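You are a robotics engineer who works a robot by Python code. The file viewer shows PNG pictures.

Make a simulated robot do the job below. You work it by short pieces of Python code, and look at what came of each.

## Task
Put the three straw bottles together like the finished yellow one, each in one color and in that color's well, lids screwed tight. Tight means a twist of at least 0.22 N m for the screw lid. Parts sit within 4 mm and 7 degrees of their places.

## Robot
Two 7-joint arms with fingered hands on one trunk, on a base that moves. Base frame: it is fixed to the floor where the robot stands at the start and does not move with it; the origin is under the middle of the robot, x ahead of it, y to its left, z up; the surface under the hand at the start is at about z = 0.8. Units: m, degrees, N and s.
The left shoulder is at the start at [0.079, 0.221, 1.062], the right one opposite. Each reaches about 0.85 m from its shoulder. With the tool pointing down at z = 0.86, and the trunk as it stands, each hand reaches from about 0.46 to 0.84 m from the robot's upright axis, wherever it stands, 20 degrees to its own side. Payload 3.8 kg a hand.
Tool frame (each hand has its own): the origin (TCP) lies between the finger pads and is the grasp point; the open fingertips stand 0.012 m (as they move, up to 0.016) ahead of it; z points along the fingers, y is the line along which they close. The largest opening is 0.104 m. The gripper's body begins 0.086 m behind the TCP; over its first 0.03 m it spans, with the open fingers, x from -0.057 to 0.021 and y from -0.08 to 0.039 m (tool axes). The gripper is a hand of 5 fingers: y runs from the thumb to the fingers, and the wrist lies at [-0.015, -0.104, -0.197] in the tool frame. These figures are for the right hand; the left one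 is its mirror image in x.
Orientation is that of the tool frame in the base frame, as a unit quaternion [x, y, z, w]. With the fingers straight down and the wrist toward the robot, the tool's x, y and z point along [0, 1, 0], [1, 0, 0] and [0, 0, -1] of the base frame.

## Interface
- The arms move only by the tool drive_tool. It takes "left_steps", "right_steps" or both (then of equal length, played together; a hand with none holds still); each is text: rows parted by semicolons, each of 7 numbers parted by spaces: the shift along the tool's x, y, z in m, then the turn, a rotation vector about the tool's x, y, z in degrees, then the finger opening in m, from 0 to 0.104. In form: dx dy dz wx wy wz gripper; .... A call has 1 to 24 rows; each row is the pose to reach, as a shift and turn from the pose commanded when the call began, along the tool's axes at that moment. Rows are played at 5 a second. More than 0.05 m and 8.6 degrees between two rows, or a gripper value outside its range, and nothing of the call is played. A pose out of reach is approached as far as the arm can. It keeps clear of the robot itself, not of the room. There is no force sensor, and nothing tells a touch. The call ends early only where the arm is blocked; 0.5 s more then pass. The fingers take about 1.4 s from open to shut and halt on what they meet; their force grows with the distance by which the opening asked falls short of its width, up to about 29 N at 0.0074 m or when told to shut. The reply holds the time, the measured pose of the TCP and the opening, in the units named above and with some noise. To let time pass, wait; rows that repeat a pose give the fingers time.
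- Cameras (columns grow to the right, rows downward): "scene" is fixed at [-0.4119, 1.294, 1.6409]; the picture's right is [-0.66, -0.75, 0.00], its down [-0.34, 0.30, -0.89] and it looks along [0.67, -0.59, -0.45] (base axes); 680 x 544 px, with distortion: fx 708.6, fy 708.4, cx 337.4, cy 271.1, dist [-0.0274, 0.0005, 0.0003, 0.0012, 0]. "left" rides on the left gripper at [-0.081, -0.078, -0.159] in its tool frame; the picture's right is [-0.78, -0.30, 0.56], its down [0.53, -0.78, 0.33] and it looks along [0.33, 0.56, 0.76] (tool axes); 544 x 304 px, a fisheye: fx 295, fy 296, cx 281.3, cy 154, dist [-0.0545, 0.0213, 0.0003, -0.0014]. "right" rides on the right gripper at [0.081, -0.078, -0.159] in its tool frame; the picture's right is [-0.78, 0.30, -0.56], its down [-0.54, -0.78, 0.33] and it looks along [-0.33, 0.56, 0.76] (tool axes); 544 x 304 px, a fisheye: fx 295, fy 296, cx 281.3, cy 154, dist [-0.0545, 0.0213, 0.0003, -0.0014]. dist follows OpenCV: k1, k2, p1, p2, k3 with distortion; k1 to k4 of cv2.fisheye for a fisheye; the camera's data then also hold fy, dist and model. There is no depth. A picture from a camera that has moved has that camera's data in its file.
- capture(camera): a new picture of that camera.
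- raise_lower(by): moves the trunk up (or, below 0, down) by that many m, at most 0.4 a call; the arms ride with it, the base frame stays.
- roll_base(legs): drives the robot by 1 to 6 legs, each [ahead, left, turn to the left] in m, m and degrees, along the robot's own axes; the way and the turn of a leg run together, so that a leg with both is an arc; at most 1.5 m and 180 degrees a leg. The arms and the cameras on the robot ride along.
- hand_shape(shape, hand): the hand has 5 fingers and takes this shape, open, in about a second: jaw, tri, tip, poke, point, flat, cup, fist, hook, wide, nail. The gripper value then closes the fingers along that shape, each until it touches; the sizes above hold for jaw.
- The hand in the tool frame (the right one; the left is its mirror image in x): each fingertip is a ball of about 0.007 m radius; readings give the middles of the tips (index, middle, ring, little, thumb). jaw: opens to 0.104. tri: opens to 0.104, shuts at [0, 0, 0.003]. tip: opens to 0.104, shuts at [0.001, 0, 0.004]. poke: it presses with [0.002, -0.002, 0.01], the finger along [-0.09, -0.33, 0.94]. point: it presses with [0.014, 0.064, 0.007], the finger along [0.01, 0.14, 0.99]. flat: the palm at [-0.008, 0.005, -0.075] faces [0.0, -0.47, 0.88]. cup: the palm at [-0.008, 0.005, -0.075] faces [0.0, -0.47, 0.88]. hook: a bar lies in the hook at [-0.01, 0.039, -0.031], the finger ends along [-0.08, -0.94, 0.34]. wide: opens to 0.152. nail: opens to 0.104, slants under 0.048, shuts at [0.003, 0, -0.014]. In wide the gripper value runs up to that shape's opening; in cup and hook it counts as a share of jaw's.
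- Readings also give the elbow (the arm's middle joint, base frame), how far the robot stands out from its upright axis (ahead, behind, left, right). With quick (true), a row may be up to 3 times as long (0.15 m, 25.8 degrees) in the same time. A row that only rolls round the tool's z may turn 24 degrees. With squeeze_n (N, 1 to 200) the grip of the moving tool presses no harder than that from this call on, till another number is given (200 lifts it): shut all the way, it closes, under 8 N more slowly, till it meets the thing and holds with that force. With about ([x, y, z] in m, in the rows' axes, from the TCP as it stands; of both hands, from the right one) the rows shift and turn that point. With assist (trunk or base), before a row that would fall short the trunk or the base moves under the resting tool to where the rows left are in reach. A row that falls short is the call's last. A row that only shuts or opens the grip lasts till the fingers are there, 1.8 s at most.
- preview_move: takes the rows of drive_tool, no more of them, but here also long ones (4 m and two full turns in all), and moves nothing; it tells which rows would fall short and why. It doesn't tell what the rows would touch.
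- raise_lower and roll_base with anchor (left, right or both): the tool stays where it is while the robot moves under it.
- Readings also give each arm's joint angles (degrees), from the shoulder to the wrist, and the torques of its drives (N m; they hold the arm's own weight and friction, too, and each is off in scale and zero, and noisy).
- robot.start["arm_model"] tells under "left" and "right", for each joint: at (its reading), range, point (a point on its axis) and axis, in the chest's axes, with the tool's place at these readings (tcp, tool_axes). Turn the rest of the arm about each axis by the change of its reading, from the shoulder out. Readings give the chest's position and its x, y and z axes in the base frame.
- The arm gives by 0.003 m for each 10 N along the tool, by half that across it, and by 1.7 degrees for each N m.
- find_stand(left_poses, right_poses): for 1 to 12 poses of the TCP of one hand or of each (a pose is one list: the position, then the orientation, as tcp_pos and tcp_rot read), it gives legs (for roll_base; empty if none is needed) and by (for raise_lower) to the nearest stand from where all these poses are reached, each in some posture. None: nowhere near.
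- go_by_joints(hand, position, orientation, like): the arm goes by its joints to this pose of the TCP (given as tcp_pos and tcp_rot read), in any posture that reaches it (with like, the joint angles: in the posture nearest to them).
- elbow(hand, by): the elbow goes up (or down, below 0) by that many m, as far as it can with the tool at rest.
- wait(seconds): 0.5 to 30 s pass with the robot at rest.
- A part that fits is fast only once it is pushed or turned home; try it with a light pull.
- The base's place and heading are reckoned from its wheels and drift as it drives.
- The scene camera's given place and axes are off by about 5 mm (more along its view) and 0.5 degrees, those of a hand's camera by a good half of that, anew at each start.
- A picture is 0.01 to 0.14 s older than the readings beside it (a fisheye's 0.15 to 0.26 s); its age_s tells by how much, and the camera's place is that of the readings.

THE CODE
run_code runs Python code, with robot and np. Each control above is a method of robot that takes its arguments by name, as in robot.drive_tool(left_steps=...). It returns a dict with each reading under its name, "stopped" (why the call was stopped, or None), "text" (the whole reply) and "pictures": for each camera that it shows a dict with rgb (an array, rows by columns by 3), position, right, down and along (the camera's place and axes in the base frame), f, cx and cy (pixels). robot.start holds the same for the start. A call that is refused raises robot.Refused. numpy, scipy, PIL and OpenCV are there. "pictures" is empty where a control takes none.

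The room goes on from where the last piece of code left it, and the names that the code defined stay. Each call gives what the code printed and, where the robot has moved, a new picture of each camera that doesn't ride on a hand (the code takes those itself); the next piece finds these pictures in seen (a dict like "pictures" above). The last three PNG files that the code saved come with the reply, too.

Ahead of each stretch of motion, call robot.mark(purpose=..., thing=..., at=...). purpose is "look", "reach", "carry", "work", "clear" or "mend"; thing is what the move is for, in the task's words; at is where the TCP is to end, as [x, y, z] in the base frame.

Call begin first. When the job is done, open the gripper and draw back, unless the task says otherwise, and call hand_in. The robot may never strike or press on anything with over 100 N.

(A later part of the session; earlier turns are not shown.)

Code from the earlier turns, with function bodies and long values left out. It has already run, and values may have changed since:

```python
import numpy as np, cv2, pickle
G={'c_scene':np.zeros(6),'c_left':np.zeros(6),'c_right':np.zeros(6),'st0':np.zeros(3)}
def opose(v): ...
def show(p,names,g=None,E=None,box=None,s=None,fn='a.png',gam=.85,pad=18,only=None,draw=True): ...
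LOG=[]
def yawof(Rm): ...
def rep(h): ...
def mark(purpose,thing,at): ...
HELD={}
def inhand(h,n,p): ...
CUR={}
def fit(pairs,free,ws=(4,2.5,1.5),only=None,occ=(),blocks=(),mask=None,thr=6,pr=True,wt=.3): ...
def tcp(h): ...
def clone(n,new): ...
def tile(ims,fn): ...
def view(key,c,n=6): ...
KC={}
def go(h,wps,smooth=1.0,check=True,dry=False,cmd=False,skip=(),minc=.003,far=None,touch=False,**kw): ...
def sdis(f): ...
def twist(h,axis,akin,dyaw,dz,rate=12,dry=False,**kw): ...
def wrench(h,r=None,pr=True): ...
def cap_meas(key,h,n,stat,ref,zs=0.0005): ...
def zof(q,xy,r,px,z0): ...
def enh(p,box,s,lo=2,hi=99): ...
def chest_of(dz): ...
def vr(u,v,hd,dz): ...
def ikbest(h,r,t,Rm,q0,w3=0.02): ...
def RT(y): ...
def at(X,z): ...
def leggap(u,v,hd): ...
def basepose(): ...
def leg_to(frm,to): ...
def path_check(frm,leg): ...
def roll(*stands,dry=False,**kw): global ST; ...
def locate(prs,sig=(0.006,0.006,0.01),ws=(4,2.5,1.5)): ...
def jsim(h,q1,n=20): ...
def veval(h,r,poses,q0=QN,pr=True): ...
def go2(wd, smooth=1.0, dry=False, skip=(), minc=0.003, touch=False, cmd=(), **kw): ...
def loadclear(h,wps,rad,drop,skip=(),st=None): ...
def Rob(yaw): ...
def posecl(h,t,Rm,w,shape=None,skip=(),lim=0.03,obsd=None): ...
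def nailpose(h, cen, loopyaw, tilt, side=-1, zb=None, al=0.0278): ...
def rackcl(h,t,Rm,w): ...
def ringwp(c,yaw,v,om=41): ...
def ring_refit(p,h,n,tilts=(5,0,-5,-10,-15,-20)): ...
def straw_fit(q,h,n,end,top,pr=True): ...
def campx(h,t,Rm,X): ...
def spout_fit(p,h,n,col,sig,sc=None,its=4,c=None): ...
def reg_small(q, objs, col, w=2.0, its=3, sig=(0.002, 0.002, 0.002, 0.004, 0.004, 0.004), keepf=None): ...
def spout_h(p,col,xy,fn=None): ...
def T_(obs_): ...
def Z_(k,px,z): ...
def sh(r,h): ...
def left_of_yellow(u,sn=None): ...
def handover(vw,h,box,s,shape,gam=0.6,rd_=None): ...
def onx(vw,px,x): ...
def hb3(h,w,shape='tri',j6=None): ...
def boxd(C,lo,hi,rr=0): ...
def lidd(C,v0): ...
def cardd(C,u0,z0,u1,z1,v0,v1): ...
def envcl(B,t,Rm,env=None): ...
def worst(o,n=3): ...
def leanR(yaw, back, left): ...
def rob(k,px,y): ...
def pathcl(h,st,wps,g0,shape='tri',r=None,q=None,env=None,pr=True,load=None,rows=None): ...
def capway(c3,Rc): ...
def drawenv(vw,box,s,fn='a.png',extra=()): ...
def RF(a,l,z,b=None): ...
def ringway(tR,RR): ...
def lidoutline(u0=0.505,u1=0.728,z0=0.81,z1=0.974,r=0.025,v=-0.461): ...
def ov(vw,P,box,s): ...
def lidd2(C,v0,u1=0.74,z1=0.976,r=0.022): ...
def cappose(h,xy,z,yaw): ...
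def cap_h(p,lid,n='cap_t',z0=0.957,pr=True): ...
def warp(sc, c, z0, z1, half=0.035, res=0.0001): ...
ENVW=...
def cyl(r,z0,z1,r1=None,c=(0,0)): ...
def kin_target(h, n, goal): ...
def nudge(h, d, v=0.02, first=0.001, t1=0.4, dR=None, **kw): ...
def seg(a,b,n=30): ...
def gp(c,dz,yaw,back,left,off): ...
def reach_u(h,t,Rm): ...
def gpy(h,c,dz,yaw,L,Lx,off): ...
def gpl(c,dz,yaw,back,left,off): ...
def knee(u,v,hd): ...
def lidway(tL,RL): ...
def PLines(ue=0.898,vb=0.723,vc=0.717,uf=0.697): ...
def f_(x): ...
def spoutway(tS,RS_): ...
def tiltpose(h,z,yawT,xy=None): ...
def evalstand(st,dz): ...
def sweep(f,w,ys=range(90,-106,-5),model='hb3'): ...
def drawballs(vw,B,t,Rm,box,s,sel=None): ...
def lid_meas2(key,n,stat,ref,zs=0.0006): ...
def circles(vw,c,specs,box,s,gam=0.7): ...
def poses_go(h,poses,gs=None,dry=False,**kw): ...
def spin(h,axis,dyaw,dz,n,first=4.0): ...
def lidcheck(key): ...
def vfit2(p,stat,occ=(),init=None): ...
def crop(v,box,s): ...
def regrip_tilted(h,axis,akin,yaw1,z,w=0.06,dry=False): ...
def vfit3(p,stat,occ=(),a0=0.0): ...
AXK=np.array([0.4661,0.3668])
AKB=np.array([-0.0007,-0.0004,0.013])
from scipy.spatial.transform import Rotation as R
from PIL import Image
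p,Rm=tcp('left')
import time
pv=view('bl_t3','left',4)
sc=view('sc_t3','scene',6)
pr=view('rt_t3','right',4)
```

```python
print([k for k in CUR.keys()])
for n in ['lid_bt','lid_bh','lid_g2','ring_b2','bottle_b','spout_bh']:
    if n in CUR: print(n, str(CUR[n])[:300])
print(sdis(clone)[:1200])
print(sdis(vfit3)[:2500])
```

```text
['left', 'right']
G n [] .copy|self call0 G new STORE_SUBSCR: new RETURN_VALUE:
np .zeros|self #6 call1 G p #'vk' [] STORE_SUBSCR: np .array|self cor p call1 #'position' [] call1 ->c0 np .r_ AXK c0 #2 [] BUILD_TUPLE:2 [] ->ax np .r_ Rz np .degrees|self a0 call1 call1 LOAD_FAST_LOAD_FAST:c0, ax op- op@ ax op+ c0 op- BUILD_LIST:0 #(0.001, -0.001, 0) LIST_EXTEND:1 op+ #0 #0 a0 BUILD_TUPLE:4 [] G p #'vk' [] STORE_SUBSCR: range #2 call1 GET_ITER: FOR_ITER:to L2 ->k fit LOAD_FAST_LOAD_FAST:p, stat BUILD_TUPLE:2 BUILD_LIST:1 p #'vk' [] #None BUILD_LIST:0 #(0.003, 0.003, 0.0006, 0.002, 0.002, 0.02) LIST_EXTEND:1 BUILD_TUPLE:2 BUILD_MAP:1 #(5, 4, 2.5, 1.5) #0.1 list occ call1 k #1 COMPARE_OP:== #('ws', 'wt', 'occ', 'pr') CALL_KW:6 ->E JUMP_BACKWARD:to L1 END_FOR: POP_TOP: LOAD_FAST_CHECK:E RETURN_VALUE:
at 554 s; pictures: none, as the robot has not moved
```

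```python
print([k for k in G.keys() if not k.startswith('v')][:200])
for n in ['lid_bt','lid_bh','lid_g2','lid_r2','ring_b2','ring_g2','bottle_b','boot_b','spout_bh','straw_b']:
    if n in G: print(n, np.round(G[n],4))
print(sdis(locate)[:1500])
print(sdis(vfit2)[:2000])
print(sdis(inhand)[:1500])
```

```text
['c_scene', 'c_left', 'c_right', 'st0', 'p_rFL', 'p_rFR', 'p_rNL', 'p_bFL', 'p_bFR', 'p_bNL', 'p_gFL', 'p_gFR', 'p_gNL', 'p_gNR', 'p_boardNR', 'p_lidR', 'p_spG', 'p_spR', 'p_ringR', 'p_loopR', 'p_cap1', 'p_cap2', 'p_yloop', 'p_ytop', 'p_s1', 'p_s2', 'p_s3', 'p_rackL', 'p_b1', 'p_b2', 'p_b3', 'p_box', 'b_scene', 'b_left', 'b_right', 'd_well', 'd_boot', 'd_lid', 'd_ring', 'd_spout', 'd_cap', 'd_bottle', 'd_straw', 'well_r', 'well_b', 'well_g', 'lid_r', 'spout_g', 'spout_r', 'ring_r', 'cap_1', 'cap_2', 'ring_g', 'boot_r', 'boot_g', 'boot_b', 'lid_g', 'lid_b', 'zt', 'zb', 'boot_gh', 'boot_g2', 'boot_rh', 'bottle_1', 'boot_r2', 'boot_bh', 'straw_1', 'straw_2', 'straw_3', 'boot_b2', 'bottle_1x', 'bottle_r', 'bottle_t', 'ring_rh', 'bottle_rx', 'ring_rs', 'ring_rs0', 'ring_r2', 'ring_r3', 'straw_rh', 'straw_r', 'lid_y', 'spout_y', 'cap_y', 'ring_y', 'boot_y', 'bottle_y', 'lid_rh', 'boot_r3', 'bottle_r2', 'ring_r4', 'lid_r2', 'spout_rh', 'spout_r0', 'spout_g0', 'spout_g1', 'spout_g2', 'spout_g3', 'spout_r1', 'lid_rx', 'spout_r2', 'cap_rh', 'cap_r2', 'bottle_2', 'bottle_3', 'spout_b', 'st1', 'bottle_gh', 'bottle_bh', 'st2', 'bottle_b', 'bottle_g', 'straw_gh', 'ring_gh', 'ring_g2', 'straw_g', 'lid_gh', 'ring_g3', 'lid_g2', 'spout_gh', 'lid_g3', 'straw_g3', 'lid_rt', 'spout_rt', 'lid_gt', 'spout_gt', 'st3', 'cap_3', 'ring_b', 'cap_gh', 'st4', 'ring_bh', 'cap_t', 'cap_g2', 'st5', 'ring_b2', 'straw_bh', 'straw_b', 'st6', 'lid_bh', 'lid_t', 'st7', 'spout_bh', 'st8', 'straw_t',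 'ring_t', 'straw_u', 'ring_u', 'bottle_u', 'lid_bt']
lid_bt [ 0.4636  0.3672  0.9314  0.      0.     -0.0013]
lid_bh [0.4641 0.3666 0.931  0.422  0.0131 0.1493]
lid_g2 [ 0.4383  0.281   0.9301  0.      0.0007 -0.0003]
lid_r2 [ 0.4966  0.4515  0.93    0.     -0.0001 -0.0006]
ring_b2 [ 0.4676  0.366   0.9215  2.935  -0.0043  0.0034]
ring_g2 [0.4399 0.2814 0.9214 2.7978 0.0091 0.0002]
bottle_b [ 0.4677  0.3659  0.8157 -0.3308 -0.0057 -0.0011]
boot_b [0.734  0.2974 0.8002 0.1542 0.     0.    ]
spout_bh [ 0.8349  0.8567  1.0445  1.511   0.037  -0.0196]
straw_b [ 0.4679  0.3671  0.9465  0.     -0.0011  0.0009]
fit prs ST #None list sig call1 BUILD_TUPLE:2 BUILD_MAP:1 ws #0.08 #3 #('ws', 'wt', 'thr') CALL_KW:5 RETURN_VALUE:
init POP_JUMP_IF_NONE:to L1 np .r_ init #0 #0 #0 #0 BUILD_TUPLE:5 [] G p #'vk' [] STORE_SUBSCR: #((7, 5, 4), (4, 2.5, 1.5)) GET_ITER: FOR_ITER:to L3 ->ws fit LOAD_FAST_LOAD_FAST:p, stat BUILD_TUPLE:2 BUILD_LIST:1 p #'vk' [] #0 BUILD_LIST:0 #(0.004, 0.004, 0.0006, 0.002, 0.002, 0.002) LIST_EXTEND:1 BUILD_TUPLE:2 BUILD_MAP:1 ws #0.1 list occ call1 ws #0 [] #4 COMPARE_OP:== #('ws', 'wt', 'occ', 'pr') CALL_KW:6 ->E JUMP_BACKWARD:to L2 END_FOR: POP_TOP: LOAD_FAST_CHECK:E RETURN_VALUE:
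toolw p call1 UNPACK_SEQUENCE:2 STORE_FAST_STORE_FAST:t, Rm opose G n [] call1 UNPACK_SEQUENCE:2 STORE_FAST_STORE_FAST:Ro, to LOAD_FAST_LOAD_FAST:n, Rm .T LOAD_FAST_LOAD_FAST:to, t op- op@ Rm .T Ro op@ BUILD_TUPLE:3 HELD h STORE_SUBSCR: print #'in hand' n HELD h [] #1 [] #'yaw' np .degrees|self np .arctan2|self HELD h [] #2 [] #(0, 0) [] HELD h [] #2 [] #(1, 0) [] call2 call1 .round|self #2 call1 #'axis' np .degrees|self HELD h [] #2 [] #None #2 BUILD_SLICE:2 #2 BUILD_TUPLE:2 [] call1 .round|self #2 call1 call7 POP_TOP: RETURN_CONST:None
at 554 s; pictures: none, as the robot has not moved
```

```python
print(sdis(opose)[:900])
print(opose(np.array([0,0,0,0,0.2,0]))[0][:,2], opose(np.array([0,0,0,0,0,0.2]))[0][:,2])
print(pv['vk'], np.round(G[pv['vk']],4), pv.keys())
clone('lid_g2','lid_bq'); clone('ring_b2','ring_bq')
```

```text
rv v #4 [] v #5 [] #0 BUILD_LIST:3 call1 Rz np .degrees|self v #3 [] call1 call1 op@ v #None #3 BINARY_SLICE: BUILD_TUPLE:2 RETURN_VALUE:
[ 0.     -0.1987  0.9801] [0.1987 0.     0.9801]
v_bl_t3 [0. 0. 0. 0. 0. 0.] dict_keys(['position', 'right', 'down', 'along', 'f', 'cx', 'cy', 'fy', 'dist', 'model', 'age_s', 'rgb', 'cam', 'sd', 'r', 'st', 'rd', 'key', 'raw', 'Rn', 'vk', 'hm'])
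at 554 s; pictures: none, as the robot has not moved
```

```python
def leanpose(base,dirv,ang,h,yaw=0,half=0.026):
    d=np.r_[dirv,0]/np.linalg.norm(dirv); ax=np.cross([0,0,1],d)*np.radians(ang)
    piv=np.r_[base,0.8125]+d*half
    c=piv+R.from_rotvec(ax).apply(np.r_[base,h]-piv)
    return np.r_[c,yaw,ax[0],ax[1]]
G['lid_bq']=leanpose([0.4675,0.366],[0.32,0.95],14,0.93)
G['ring_bq']=leanpose([0.4675,0.366],[0.32,0.95],14,0.9215,np.radians(160))
print(G['lid_bq'])
show(pv,['lid_bq','ring_bq','lid_r2','ring_r4','cap_r2','well_r','well_b','well_g','ring_g2'],box=(220,100,520,304),s=5,fn='a.png')
show(sc,['lid_bq','ring_bq','lid_r2','ring_r4','well_r','well_b','well_g','ring_g2'],box=(330,265,470,375),s=9,fn='b.png')
```

```text
[ 0.4768  0.3937  0.9328  0.     -0.2316  0.078 ]
at 554 s; pictures: a.png, b.png
```

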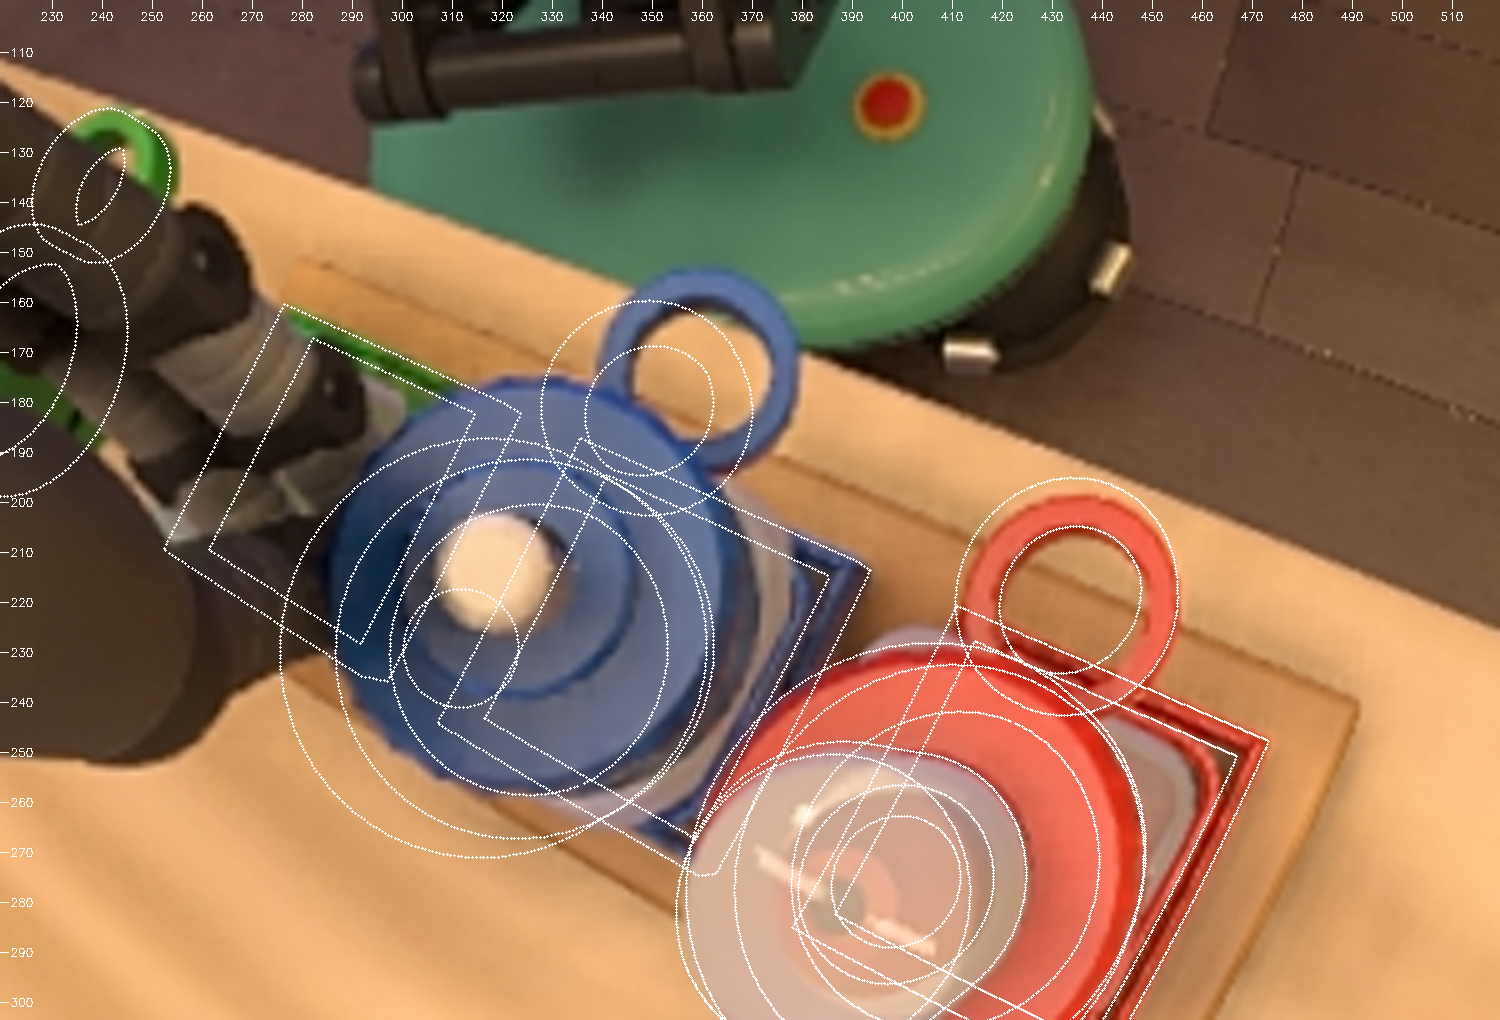

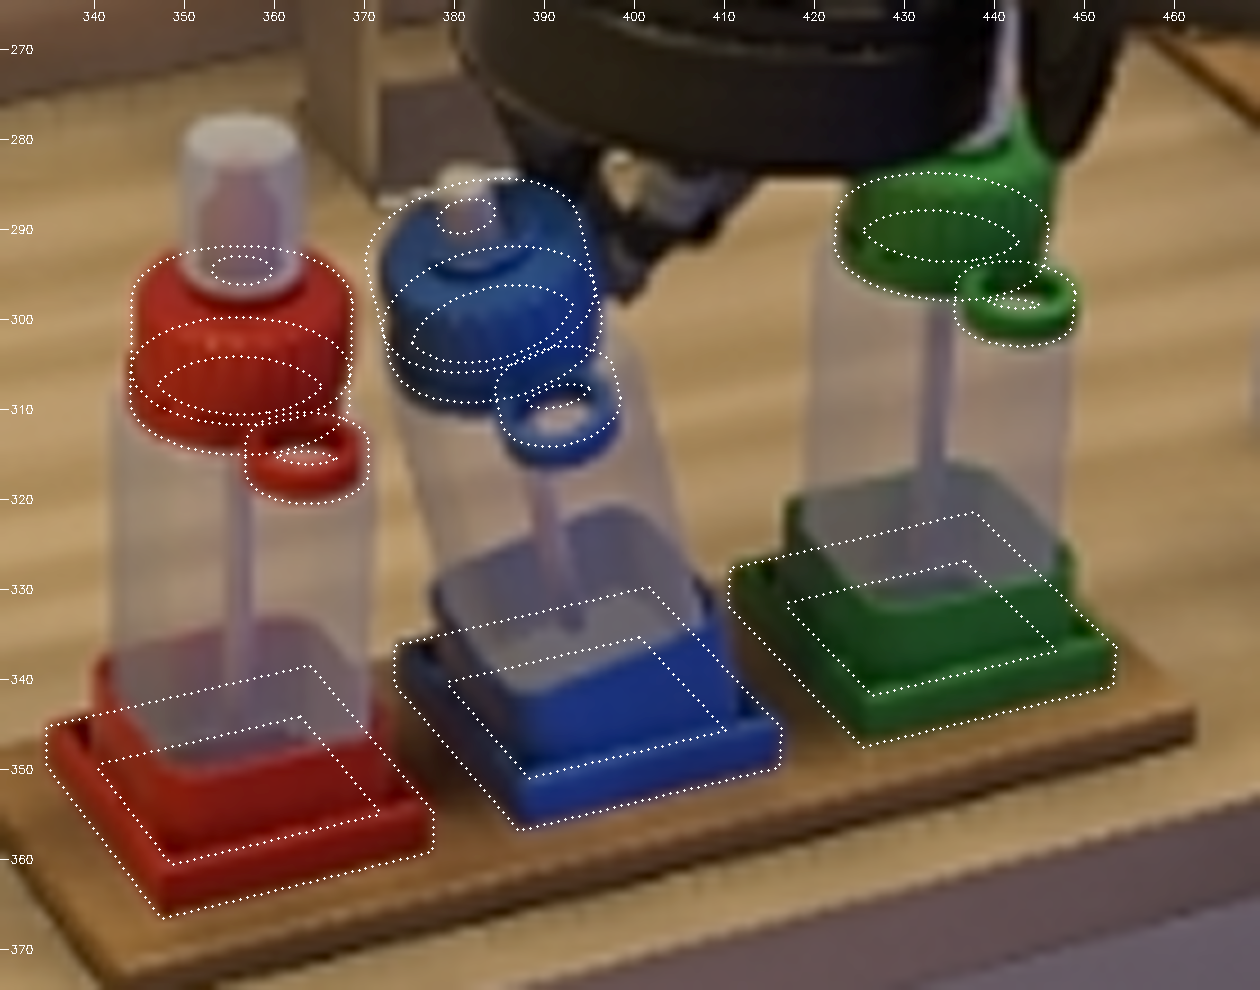

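```python
G['lid_bq']=leanpose([0.4675,0.366],[0.08,0.99],13.5,0.93)
G['ring_bq']=leanpose([0.4675,0.366],[0.08,0.99],13.5,0.9215,np.radians(158))
E=vfit2(pv,['well_r','well_b','lid_r2','ring_r4','ring_g2'],occ=['lid_bq','cap_r2'])
print(np.round(G[pv['vk']],4))
print(sdis(fit)[:200])
for it in range(2):
    E=fit([(pv,['lid_bq','ring_bq']),(sc,['lid_bq','ring_bq'])],{'lid_bq':(None,[0.006,0.006,0.003,0.0001,0.03,0.03]),'ring_bq':(None,[0.006,0.006,0.003,0.1,0.03,0.03])},ws=(6,4,2.5,1.5),wt=0.08)
print(G['lid_bq'],G['ring_bq'],np.degrees(G['ring_bq'][3]))
show(pv,['lid_bq','ring_bq','lid_r2','ring_r4','cap_r2','well_r','well_b','well_g','ring_g2'],box=(220,100,520,304),s=5,fn='a.png')
show(sc,['lid_bq','ring_bq','lid_r2','ring_r4','well_r','well_b','well_g','ring_g2'],box=(330,265,470,375),s=9,fn='b.png')
```

```text
med res 0.324 n 339
v_bl_t3 [-1.7 -0.7  0.9] [ 0.13 -0.07 -0.04] sd [0.4 0.3 0.5] [0.1  0.08 0.11]
[-0.0017 -0.0007  0.0009  0.0023 -0.0012 -0.0007]
free .items|self call0 GET_ITER: LOAD_FAST_AND_CLEAR:k LOAD_FAST_AND_CLEAR:m LOAD_FAST_AND_CLEAR:s SWAP:4 BUILD_MAP:0 SWAP:2 GET_ITER: FOR_ITER:to L5 UNPACK_SEQUENCE:2 ->k UNPACK_SEQUENCE:2 STORE_FAST
med res 0.410 n 357
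lid_bq [0.4685 0.3984 0.9341] [ 0.   -8.84  0.23] moved [-1.2  4.4  1.3] sd [0.25 0.38 0.62] [0.01 0.91 0.77]
ring_bq [0.4692 0.3967 0.9252] [159.09 -14.69   1.32] moved [-0.4  4.6  0.6] sd [0.22 0.35 0.9 ] [0.48 1.19 1.24]
med res 0.318 n 360
lid_bq [0.4687 0.399  0.9341] [-0.   -6.4  -0.44] moved [ 0.2  0.6 -0.1] sd [0.22 0.33 0.58] [0.01 0.71 0.66]
ring_bq [0.4693 0.3969 0.9257] [159.02 -15.81   1.5 ] moved [0.1 0.1 0.6] sd [0.23 0.34 0.9 ] [0.47 1.14 1.18]
[ 0.4687  0.399   0.9341 -0.     -0.1117 -0.0077] [ 0.4693  0.3969  0.9257  2.7754 -0.2759  0.0262] 159.01930438637604
at 554 s; pictures: a.png, b.png
```

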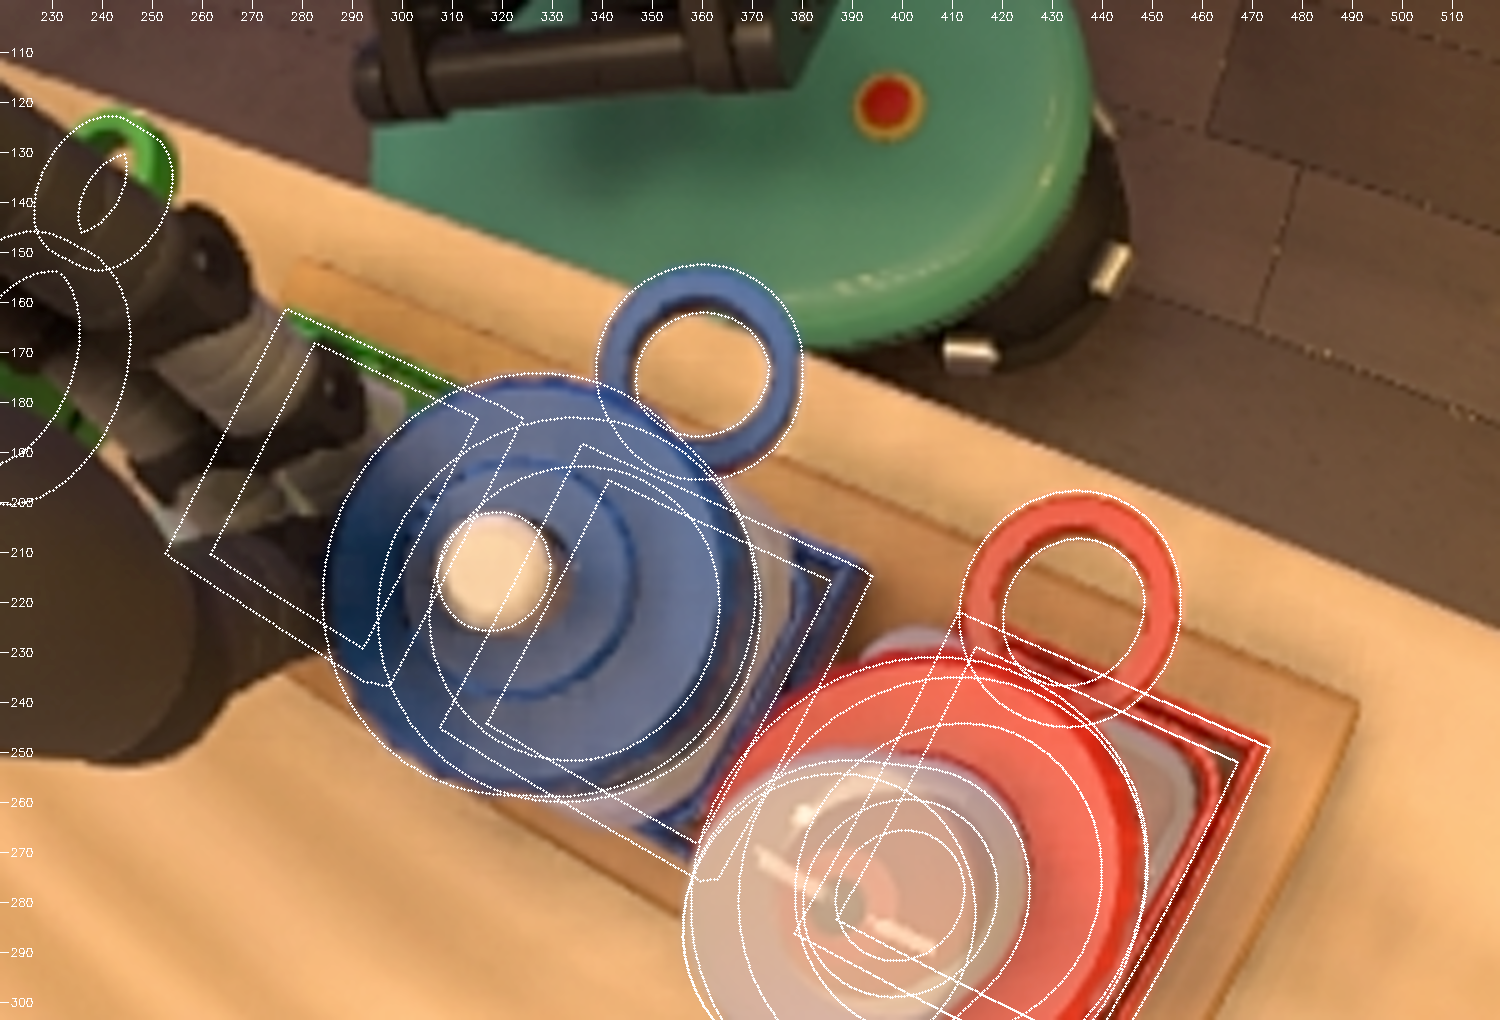

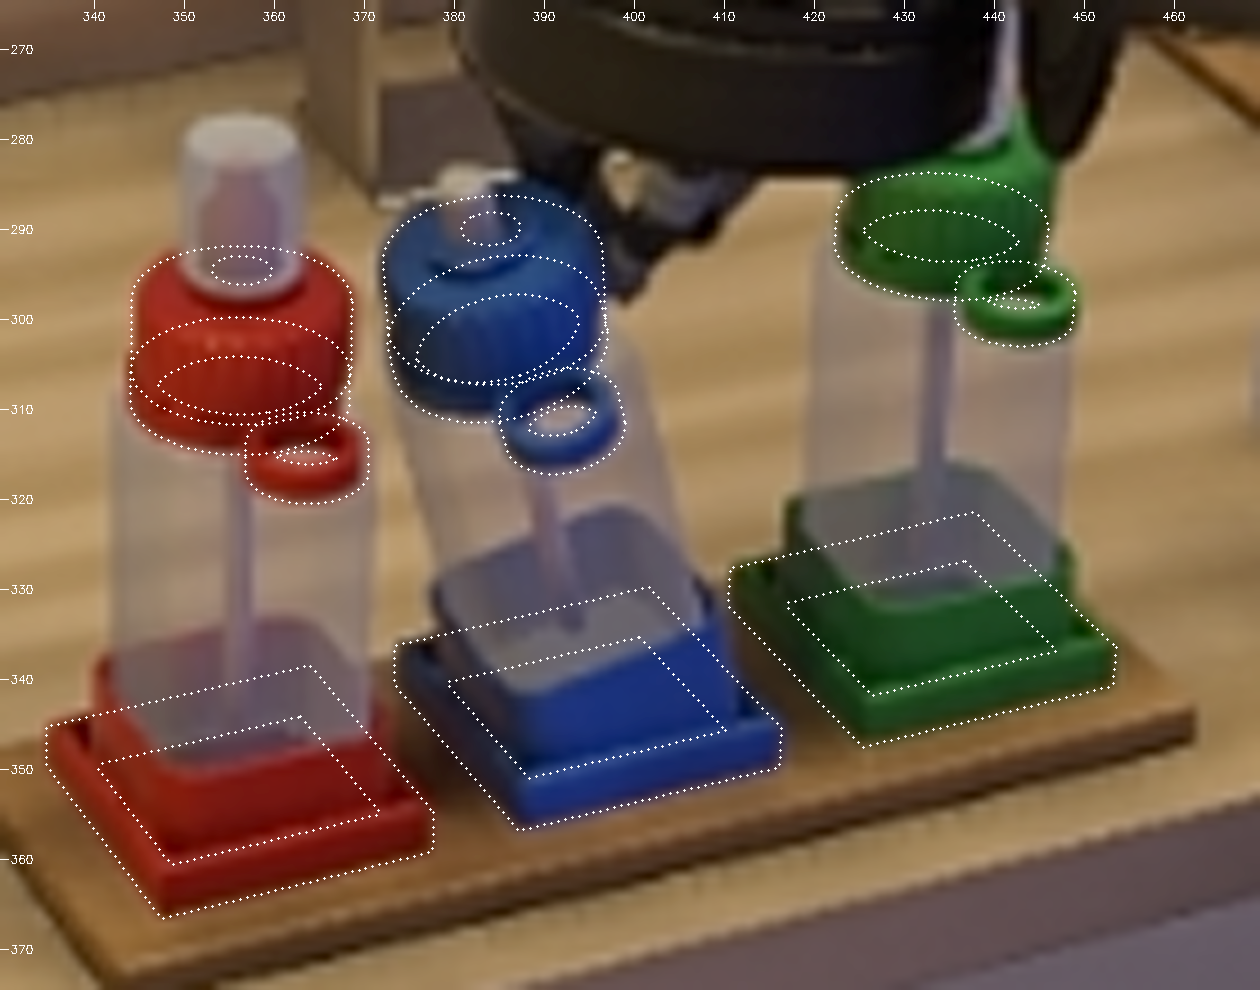

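```python
p0,R0=tcp('left'); print(p0,yawof(R0))
B=hb3('left',0.005,'tri')
print(type(B), len(B), str(B)[:300])
for d in [(0,0,0),(0.003,-0.013,0.002),(0.006,-0.026,0.005),(0.008,-0.032,0.008),(0.008,-0.032,0.03),(0.004,-0.02,0.05)]:
    o=envcl(B,p0+np.array(d),R0,ENVW)
    print(d, worst(o,3))
print(ENVW.keys() if hasattr(ENVW,'keys') else type(ENVW))
print(sdis(go)[:6000])
```

```text
[0.4655 0.3659 0.9429] -145.49637556435752
<class 'list'> 69 [('finger', array([-0.009 ,  0.0095,  0.004 ]), np.float64(0.007)), ('finger', array([-0.009 ,  0.0155, -0.003 ]), np.float64(0.00775)), ('finger', array([-0.009 ,  0.0215, -0.01  ]), np.float64(0.0085)), ('finger', array([-0.009 ,  0.0215, -0.01  ]), np.float64(0.0085)), ('finger', array([-0.009 , 
(0, 0, 0) [(20, 'cap_gg', 'curl'), (22, 'bottle_g_lid', 'curl'), (36, 'cap_rr', 'thumb')]
(0.003, -0.013, 0.002) [(14, 'cap_gg', 'curl'), (17, 'bottle_g_lid', 'curl'), (36, 'bottle_g', 'finger')]
(0.006, -0.026, 0.005) [(6, 'cap_gg', 'curl'), (9, 'bottle_g_lid', 'finger'), (31, 'bottle_g', 'finger')]
(0.008, -0.032, 0.008) [(5, 'bottle_g_lid', 'finger'), (5, 'cap_gg', 'curl'), (30, 'bottle_g', 'finger')]
(0.008, -0.032, 0.03) [(13, 'cap_gg', 'finger'), (21, 'bottle_g_lid', 'finger'), (48, 'bottle_g', 'finger')]
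(0.004, -0.02, 0.05) [(29, 'cap_gg', 'finger'), (41, 'bottle_g_lid', 'finger'), (70, 'bottle_g', 'finger')]
dict_keys(['cap_rr', 'cap_gg', 'bottle_r_lid', 'bottle_g_lid', 'bottle_r_loop', 'ring_g_loop', 'bottle_r', 'bottle_g', 'yel_cap', 'yel_lid', 'yel_loop'])
MAKE_CELL:rows tcp h call1 ->meas h KC CONTAINS_OP:1 POP_JUMP_IF_FALSE:to L1 meas KC h STORE_SUBSCR: far POP_JUMP_IF_NOT_NONE:to L2 np .linalg .norm|self np .array|self wps #-1 [] #0 [] call1 meas #0 [] op- call1 #0.08 COMPARE_OP:> ->far cmd TO_BOOL: POP_JUMP_IF_FALSE:to L3 CMD h [] JUMP_FORWARD:to L5 far TO_BOOL: POP_JUMP_IF_FALSE:to L4 KC h [] JUMP_FORWARD:to L5 meas ->st plan BUILD_LIST:0 st LIST_EXTEND:1 GRIP h [] LIST_APPEND:1 wps LIST_APPEND:1 smooth LIST_APPEND:1 CALL_INTRINSIC_1:INTRINSIC_LIST_TO_TUPLE CALL_FUNCTION_EX:0 STORE_DEREF:rows check TO_BOOL: POP_JUMP_IF_TRUE:to L6 dry TO_BOOL: POP_JUMP_IF_FALSE:to L9 clearance LOAD_FAST_LOAD_FAST:h, st rows skip call4 UNPACK_SEQUENCE:2 STORE_FAST_STORE_FAST:c, q prev h rows call2 UNPACK_SEQUENCE:2 ->ok ->t ok TO_BOOL: POP_JUMP_IF_FALSE:to L7 dry TO_BOOL: POP_JUMP_IF_TRUE:to L7 LOAD_FAST_LOAD_FAST:c, minc COMPARE_OP:bool(<) POP_JUMP_IF_FALSE:to L9 print len rows call1 #'rows:' t call3 POP_TOP: dry TO_BOOL: POP_JUMP_IF_FALSE:to L8 ok RETURN_VALUE: RuntimeError #'out of reach or too close' call1 RAISE_VARARGS:1 play h rows BUILD_MAP:1 BUILD_TUPLE:1 BUILD_MAP:0 kw DICT_MERGE:1 CALL_FUNCTION_EX:1 ->r rows BUILD_TUPLE:1 #<code object <lambda> at 0x7f5a71f10d50, file "<string>", line 15> MAKE_FUNCTION: SET_FUNCTION_ATTRIBUTE:closure ->ap ap st call1 CMD h STORE_SUBSCR: ap KC h [] call1 KC h STORE_SUBSCR: rep h call1 POP_TOP: tcp h call1 UNPACK_SEQUENCE:2 ->p ->Rm p KC h [] #0 [] op- ->dp R .from_matrix|self Rm KC h [] #1 [] .T op@ call1 .as_rotvec|self call0 ->dr print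 #'   actual-aim uvz mm' uv p CMD h [] #0 [] op- call1 #1000.0 op* .round|self #1 call1 #'deg' uv np .degrees|self R .from_matrix|self Rm CMD h [] #1 [] .T op@ call1 .as_rotvec|self call0 call1 call1 .round|self #2 call1 #'| actual-cmd' uv dp call1 #1000.0 op* .round|self #1 call1 uv np .degrees|self dr call1 call1 .round|self #2 call1 #'elbow' LAST h #'_elbow' op+ [] call9 POP_TOP: r .get|self #'stopped' call1 TO_BOOL: POP_JUMP_IF_FALSE:to L10 KC .pop|self h call1 POP_TOP: r RETURN_VALUE: L10::touch TO_BOOL: POP_JUMP_IF_TRUE:to L11 KC h [] #0 [] #0.4 dp op* op+ rv #0.35 dr op* call1 KC h [] #1 [] op@ BUILD_TUPLE:2 KC h STORE_SUBSCR: L11::r RETURN_VALUE: COPY_FREE_VARS:1 s #0 [] s #1 [] rows #-1 #None #3 BUILD_SLICE:2 BUILD_TUPLE:2 [] op@ op+ s #1 [] rv np .radians|self rows #-1 #3 #6 BUILD_SLICE:2 BUILD_TUPLE:2 [] call1 call1 op@ BUILD_TUPLE:2 RETURN_VALUE:
at 554 s; pictures: none, as the robot has not moved
```

```python
HELD.pop('left',None)
tgt=p0+np.array([0.008,-0.029,0.007])
mark('mend','blue bottle',tgt)
r=go('left',[(tgt,R0,None,0.018)],check=False)
wrench('left')
time.sleep(0.6)
pv=view('bl_t4','left',4)
sc=view('sc_t4','scene',6)
Image.fromarray(pv['rgb'].astype(np.uint8)).crop((200,80,540,304)).resize((1360,896),Image.LANCZOS).save('a.png')
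Image.fromarray(sc['rgb'].astype(np.uint8)).crop((320,250,480,380)).resize((1280,1040),Image.LANCZOS).save('b.png')
```

```text
left t=557.0 tcp [0.4744 0.3358 0.9496] yaw -145.48 tilt [-0.06  0.11] grip 0.0 q [108.9, 43.6, -103.3, 78.4, 132.5, -100.0, -111.6] tq [15.78, -1.06, 6.85, -1.07, 0.64, -0.37, 0.04]
   actual-aim uvz mm [ 1.2 -0.7 -0.3] deg [-0.16  0.1   0.02] | actual-cmd [ 0.6 -1.1  0.1] [0.09 0.1  0.02] elbow [0.2767, 0.5198, 1.1672]
F [-0.3 -0.1 -0.8] M [ 0.   -0.14  0.01] sdMz 0.08 d [-0.1  -0.09  0.25 -0.19  0.11 -0.12  0.04]
at 557 s; pictures: scene, a.png, b.png
```

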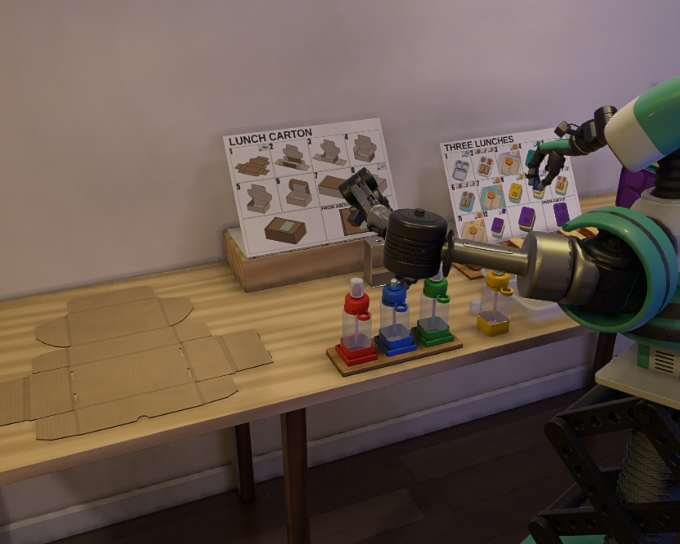

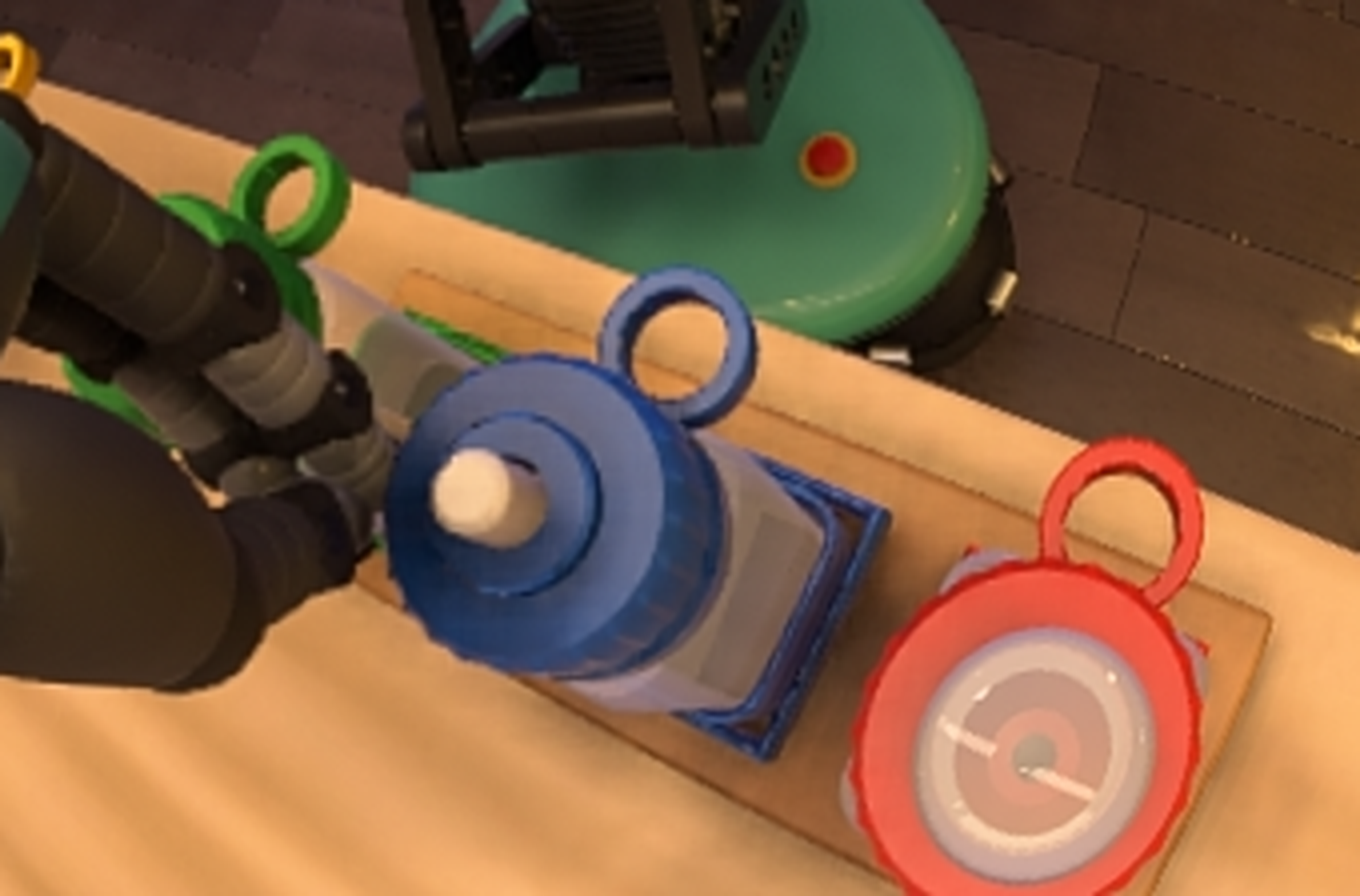

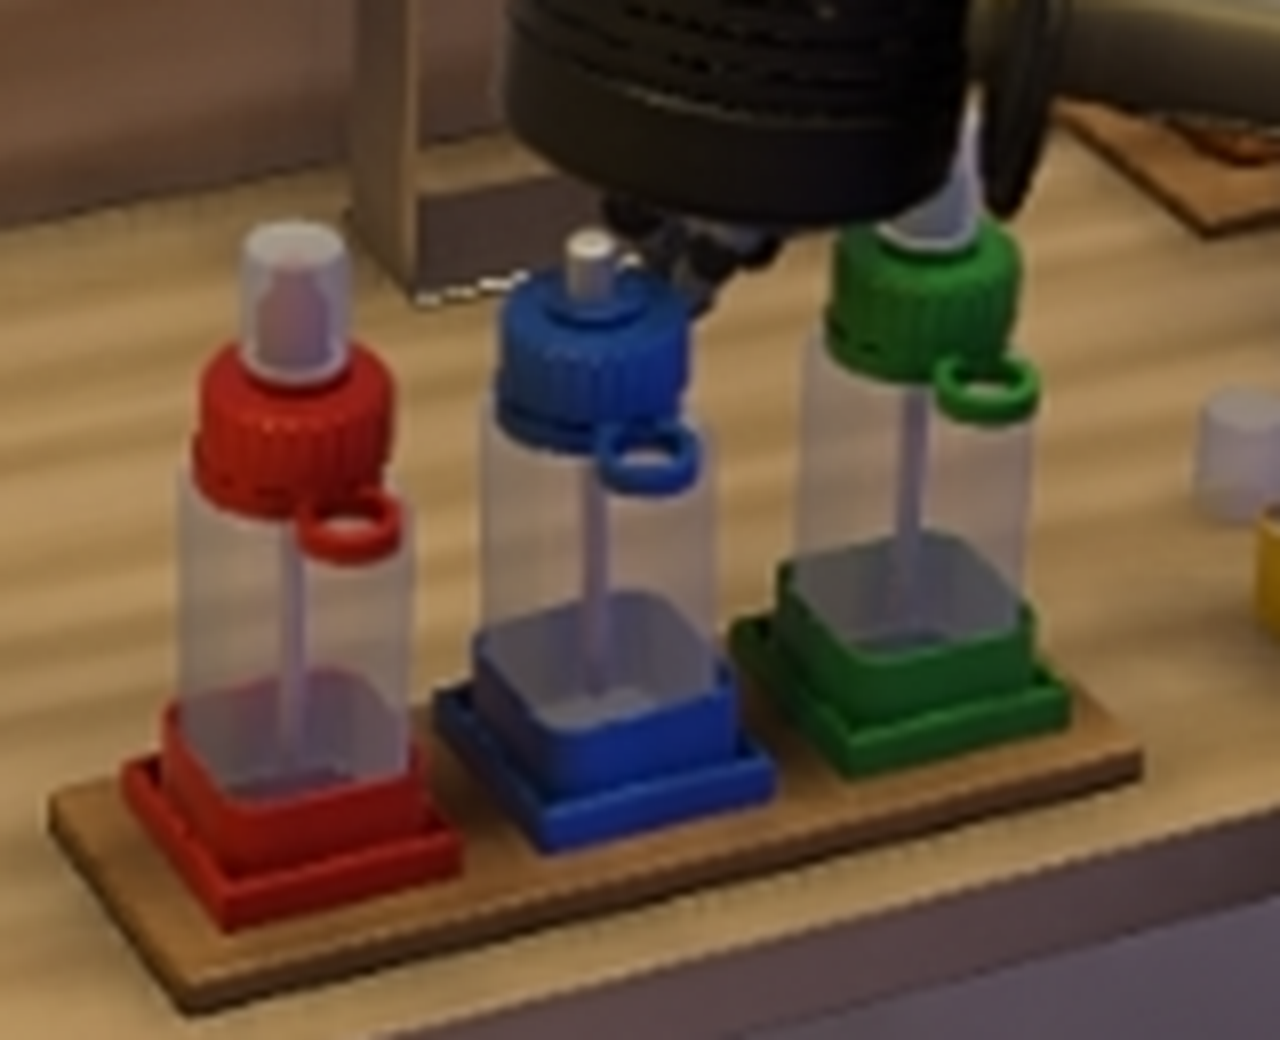

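```python
G['lid_bq']=np.array([0.4670,0.367,0.9305,0,0,0]); G['ring_bq']=np.array([0.467,0.367,0.9215,np.radians(160),0,0])
E=vfit2(pv,['well_r','well_b','lid_r2','ring_r4','ring_g2'],occ=['lid_bq','cap_r2'])
sc=view('sc_t4','scene',12)
for it in range(2):
    E=fit([(pv,['lid_bq','ring_bq']),(sc,['lid_bq','ring_bq'])],{'lid_bq':(None,[0.006,0.006,0.003,0.0001,0.01,0.01]),'ring_bq':(None,[0.006,0.006,0.003,0.1,0.01,0.01])},ws=(6,4,2.5,1.5),wt=0.08)
print(G['lid_bq'],G['ring_bq'],np.degrees(G['ring_bq'][3]))
show(pv,['lid_bq','ring_bq','lid_r2','ring_r4','cap_r2','well_r','well_b','well_g','ring_g2'],box=(220,100,520,304),s=5,fn='a.png')
ims=[warp(sc,c,0.80,0.995,0.036,0.0002) for c in [G['lid_r2'][:2],G['lid_bq'][:2],G['lid_g2'][:2],G['lid_y'][:2]]]
print(type(ims[0]))
tile(ims,'b.png')
```

```text
med res 0.422 n 518
v_bl_t4 [-0.9  2.5  0.3] [0.26 0.2  0.09] sd [0.2 0.2 0.3] [0.06 0.07 0.09]
med res 0.385 n 296
lid_bq [0.4703 0.3678 0.9329] [-0.    0.11 -0.23] moved [3.3 0.8 2.4] sd [0.25 0.62 0.99] [0.01 0.56 0.51]
ring_bq [0.4712 0.3735 0.9225] [160.7   -0.19   0.27] moved [4.2 6.5 1. ] sd [0.19 0.25 0.7 ] [0.44 0.56 0.54]
med res 0.355 n 291
lid_bq [0.4705 0.3683 0.9337] [-0.    0.21 -0.42] moved [0.2 0.5 0.9] sd [0.22 0.58 0.92] [0.01 0.56 0.5 ]
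ring_bq [0.4712 0.3735 0.9226] [160.65  -0.39   0.5 ] moved [ 0. -0.  0.] sd [0.19 0.24 0.69] [0.43 0.56 0.54]
[ 0.4705  0.3683  0.9337 -0.      0.0037 -0.0073] [ 0.4712  0.3735  0.9226  2.8038 -0.0067  0.0086] 160.64851955539598
<class 'numpy.ndarray'>
at 557 s; pictures: a.png, b.png
```

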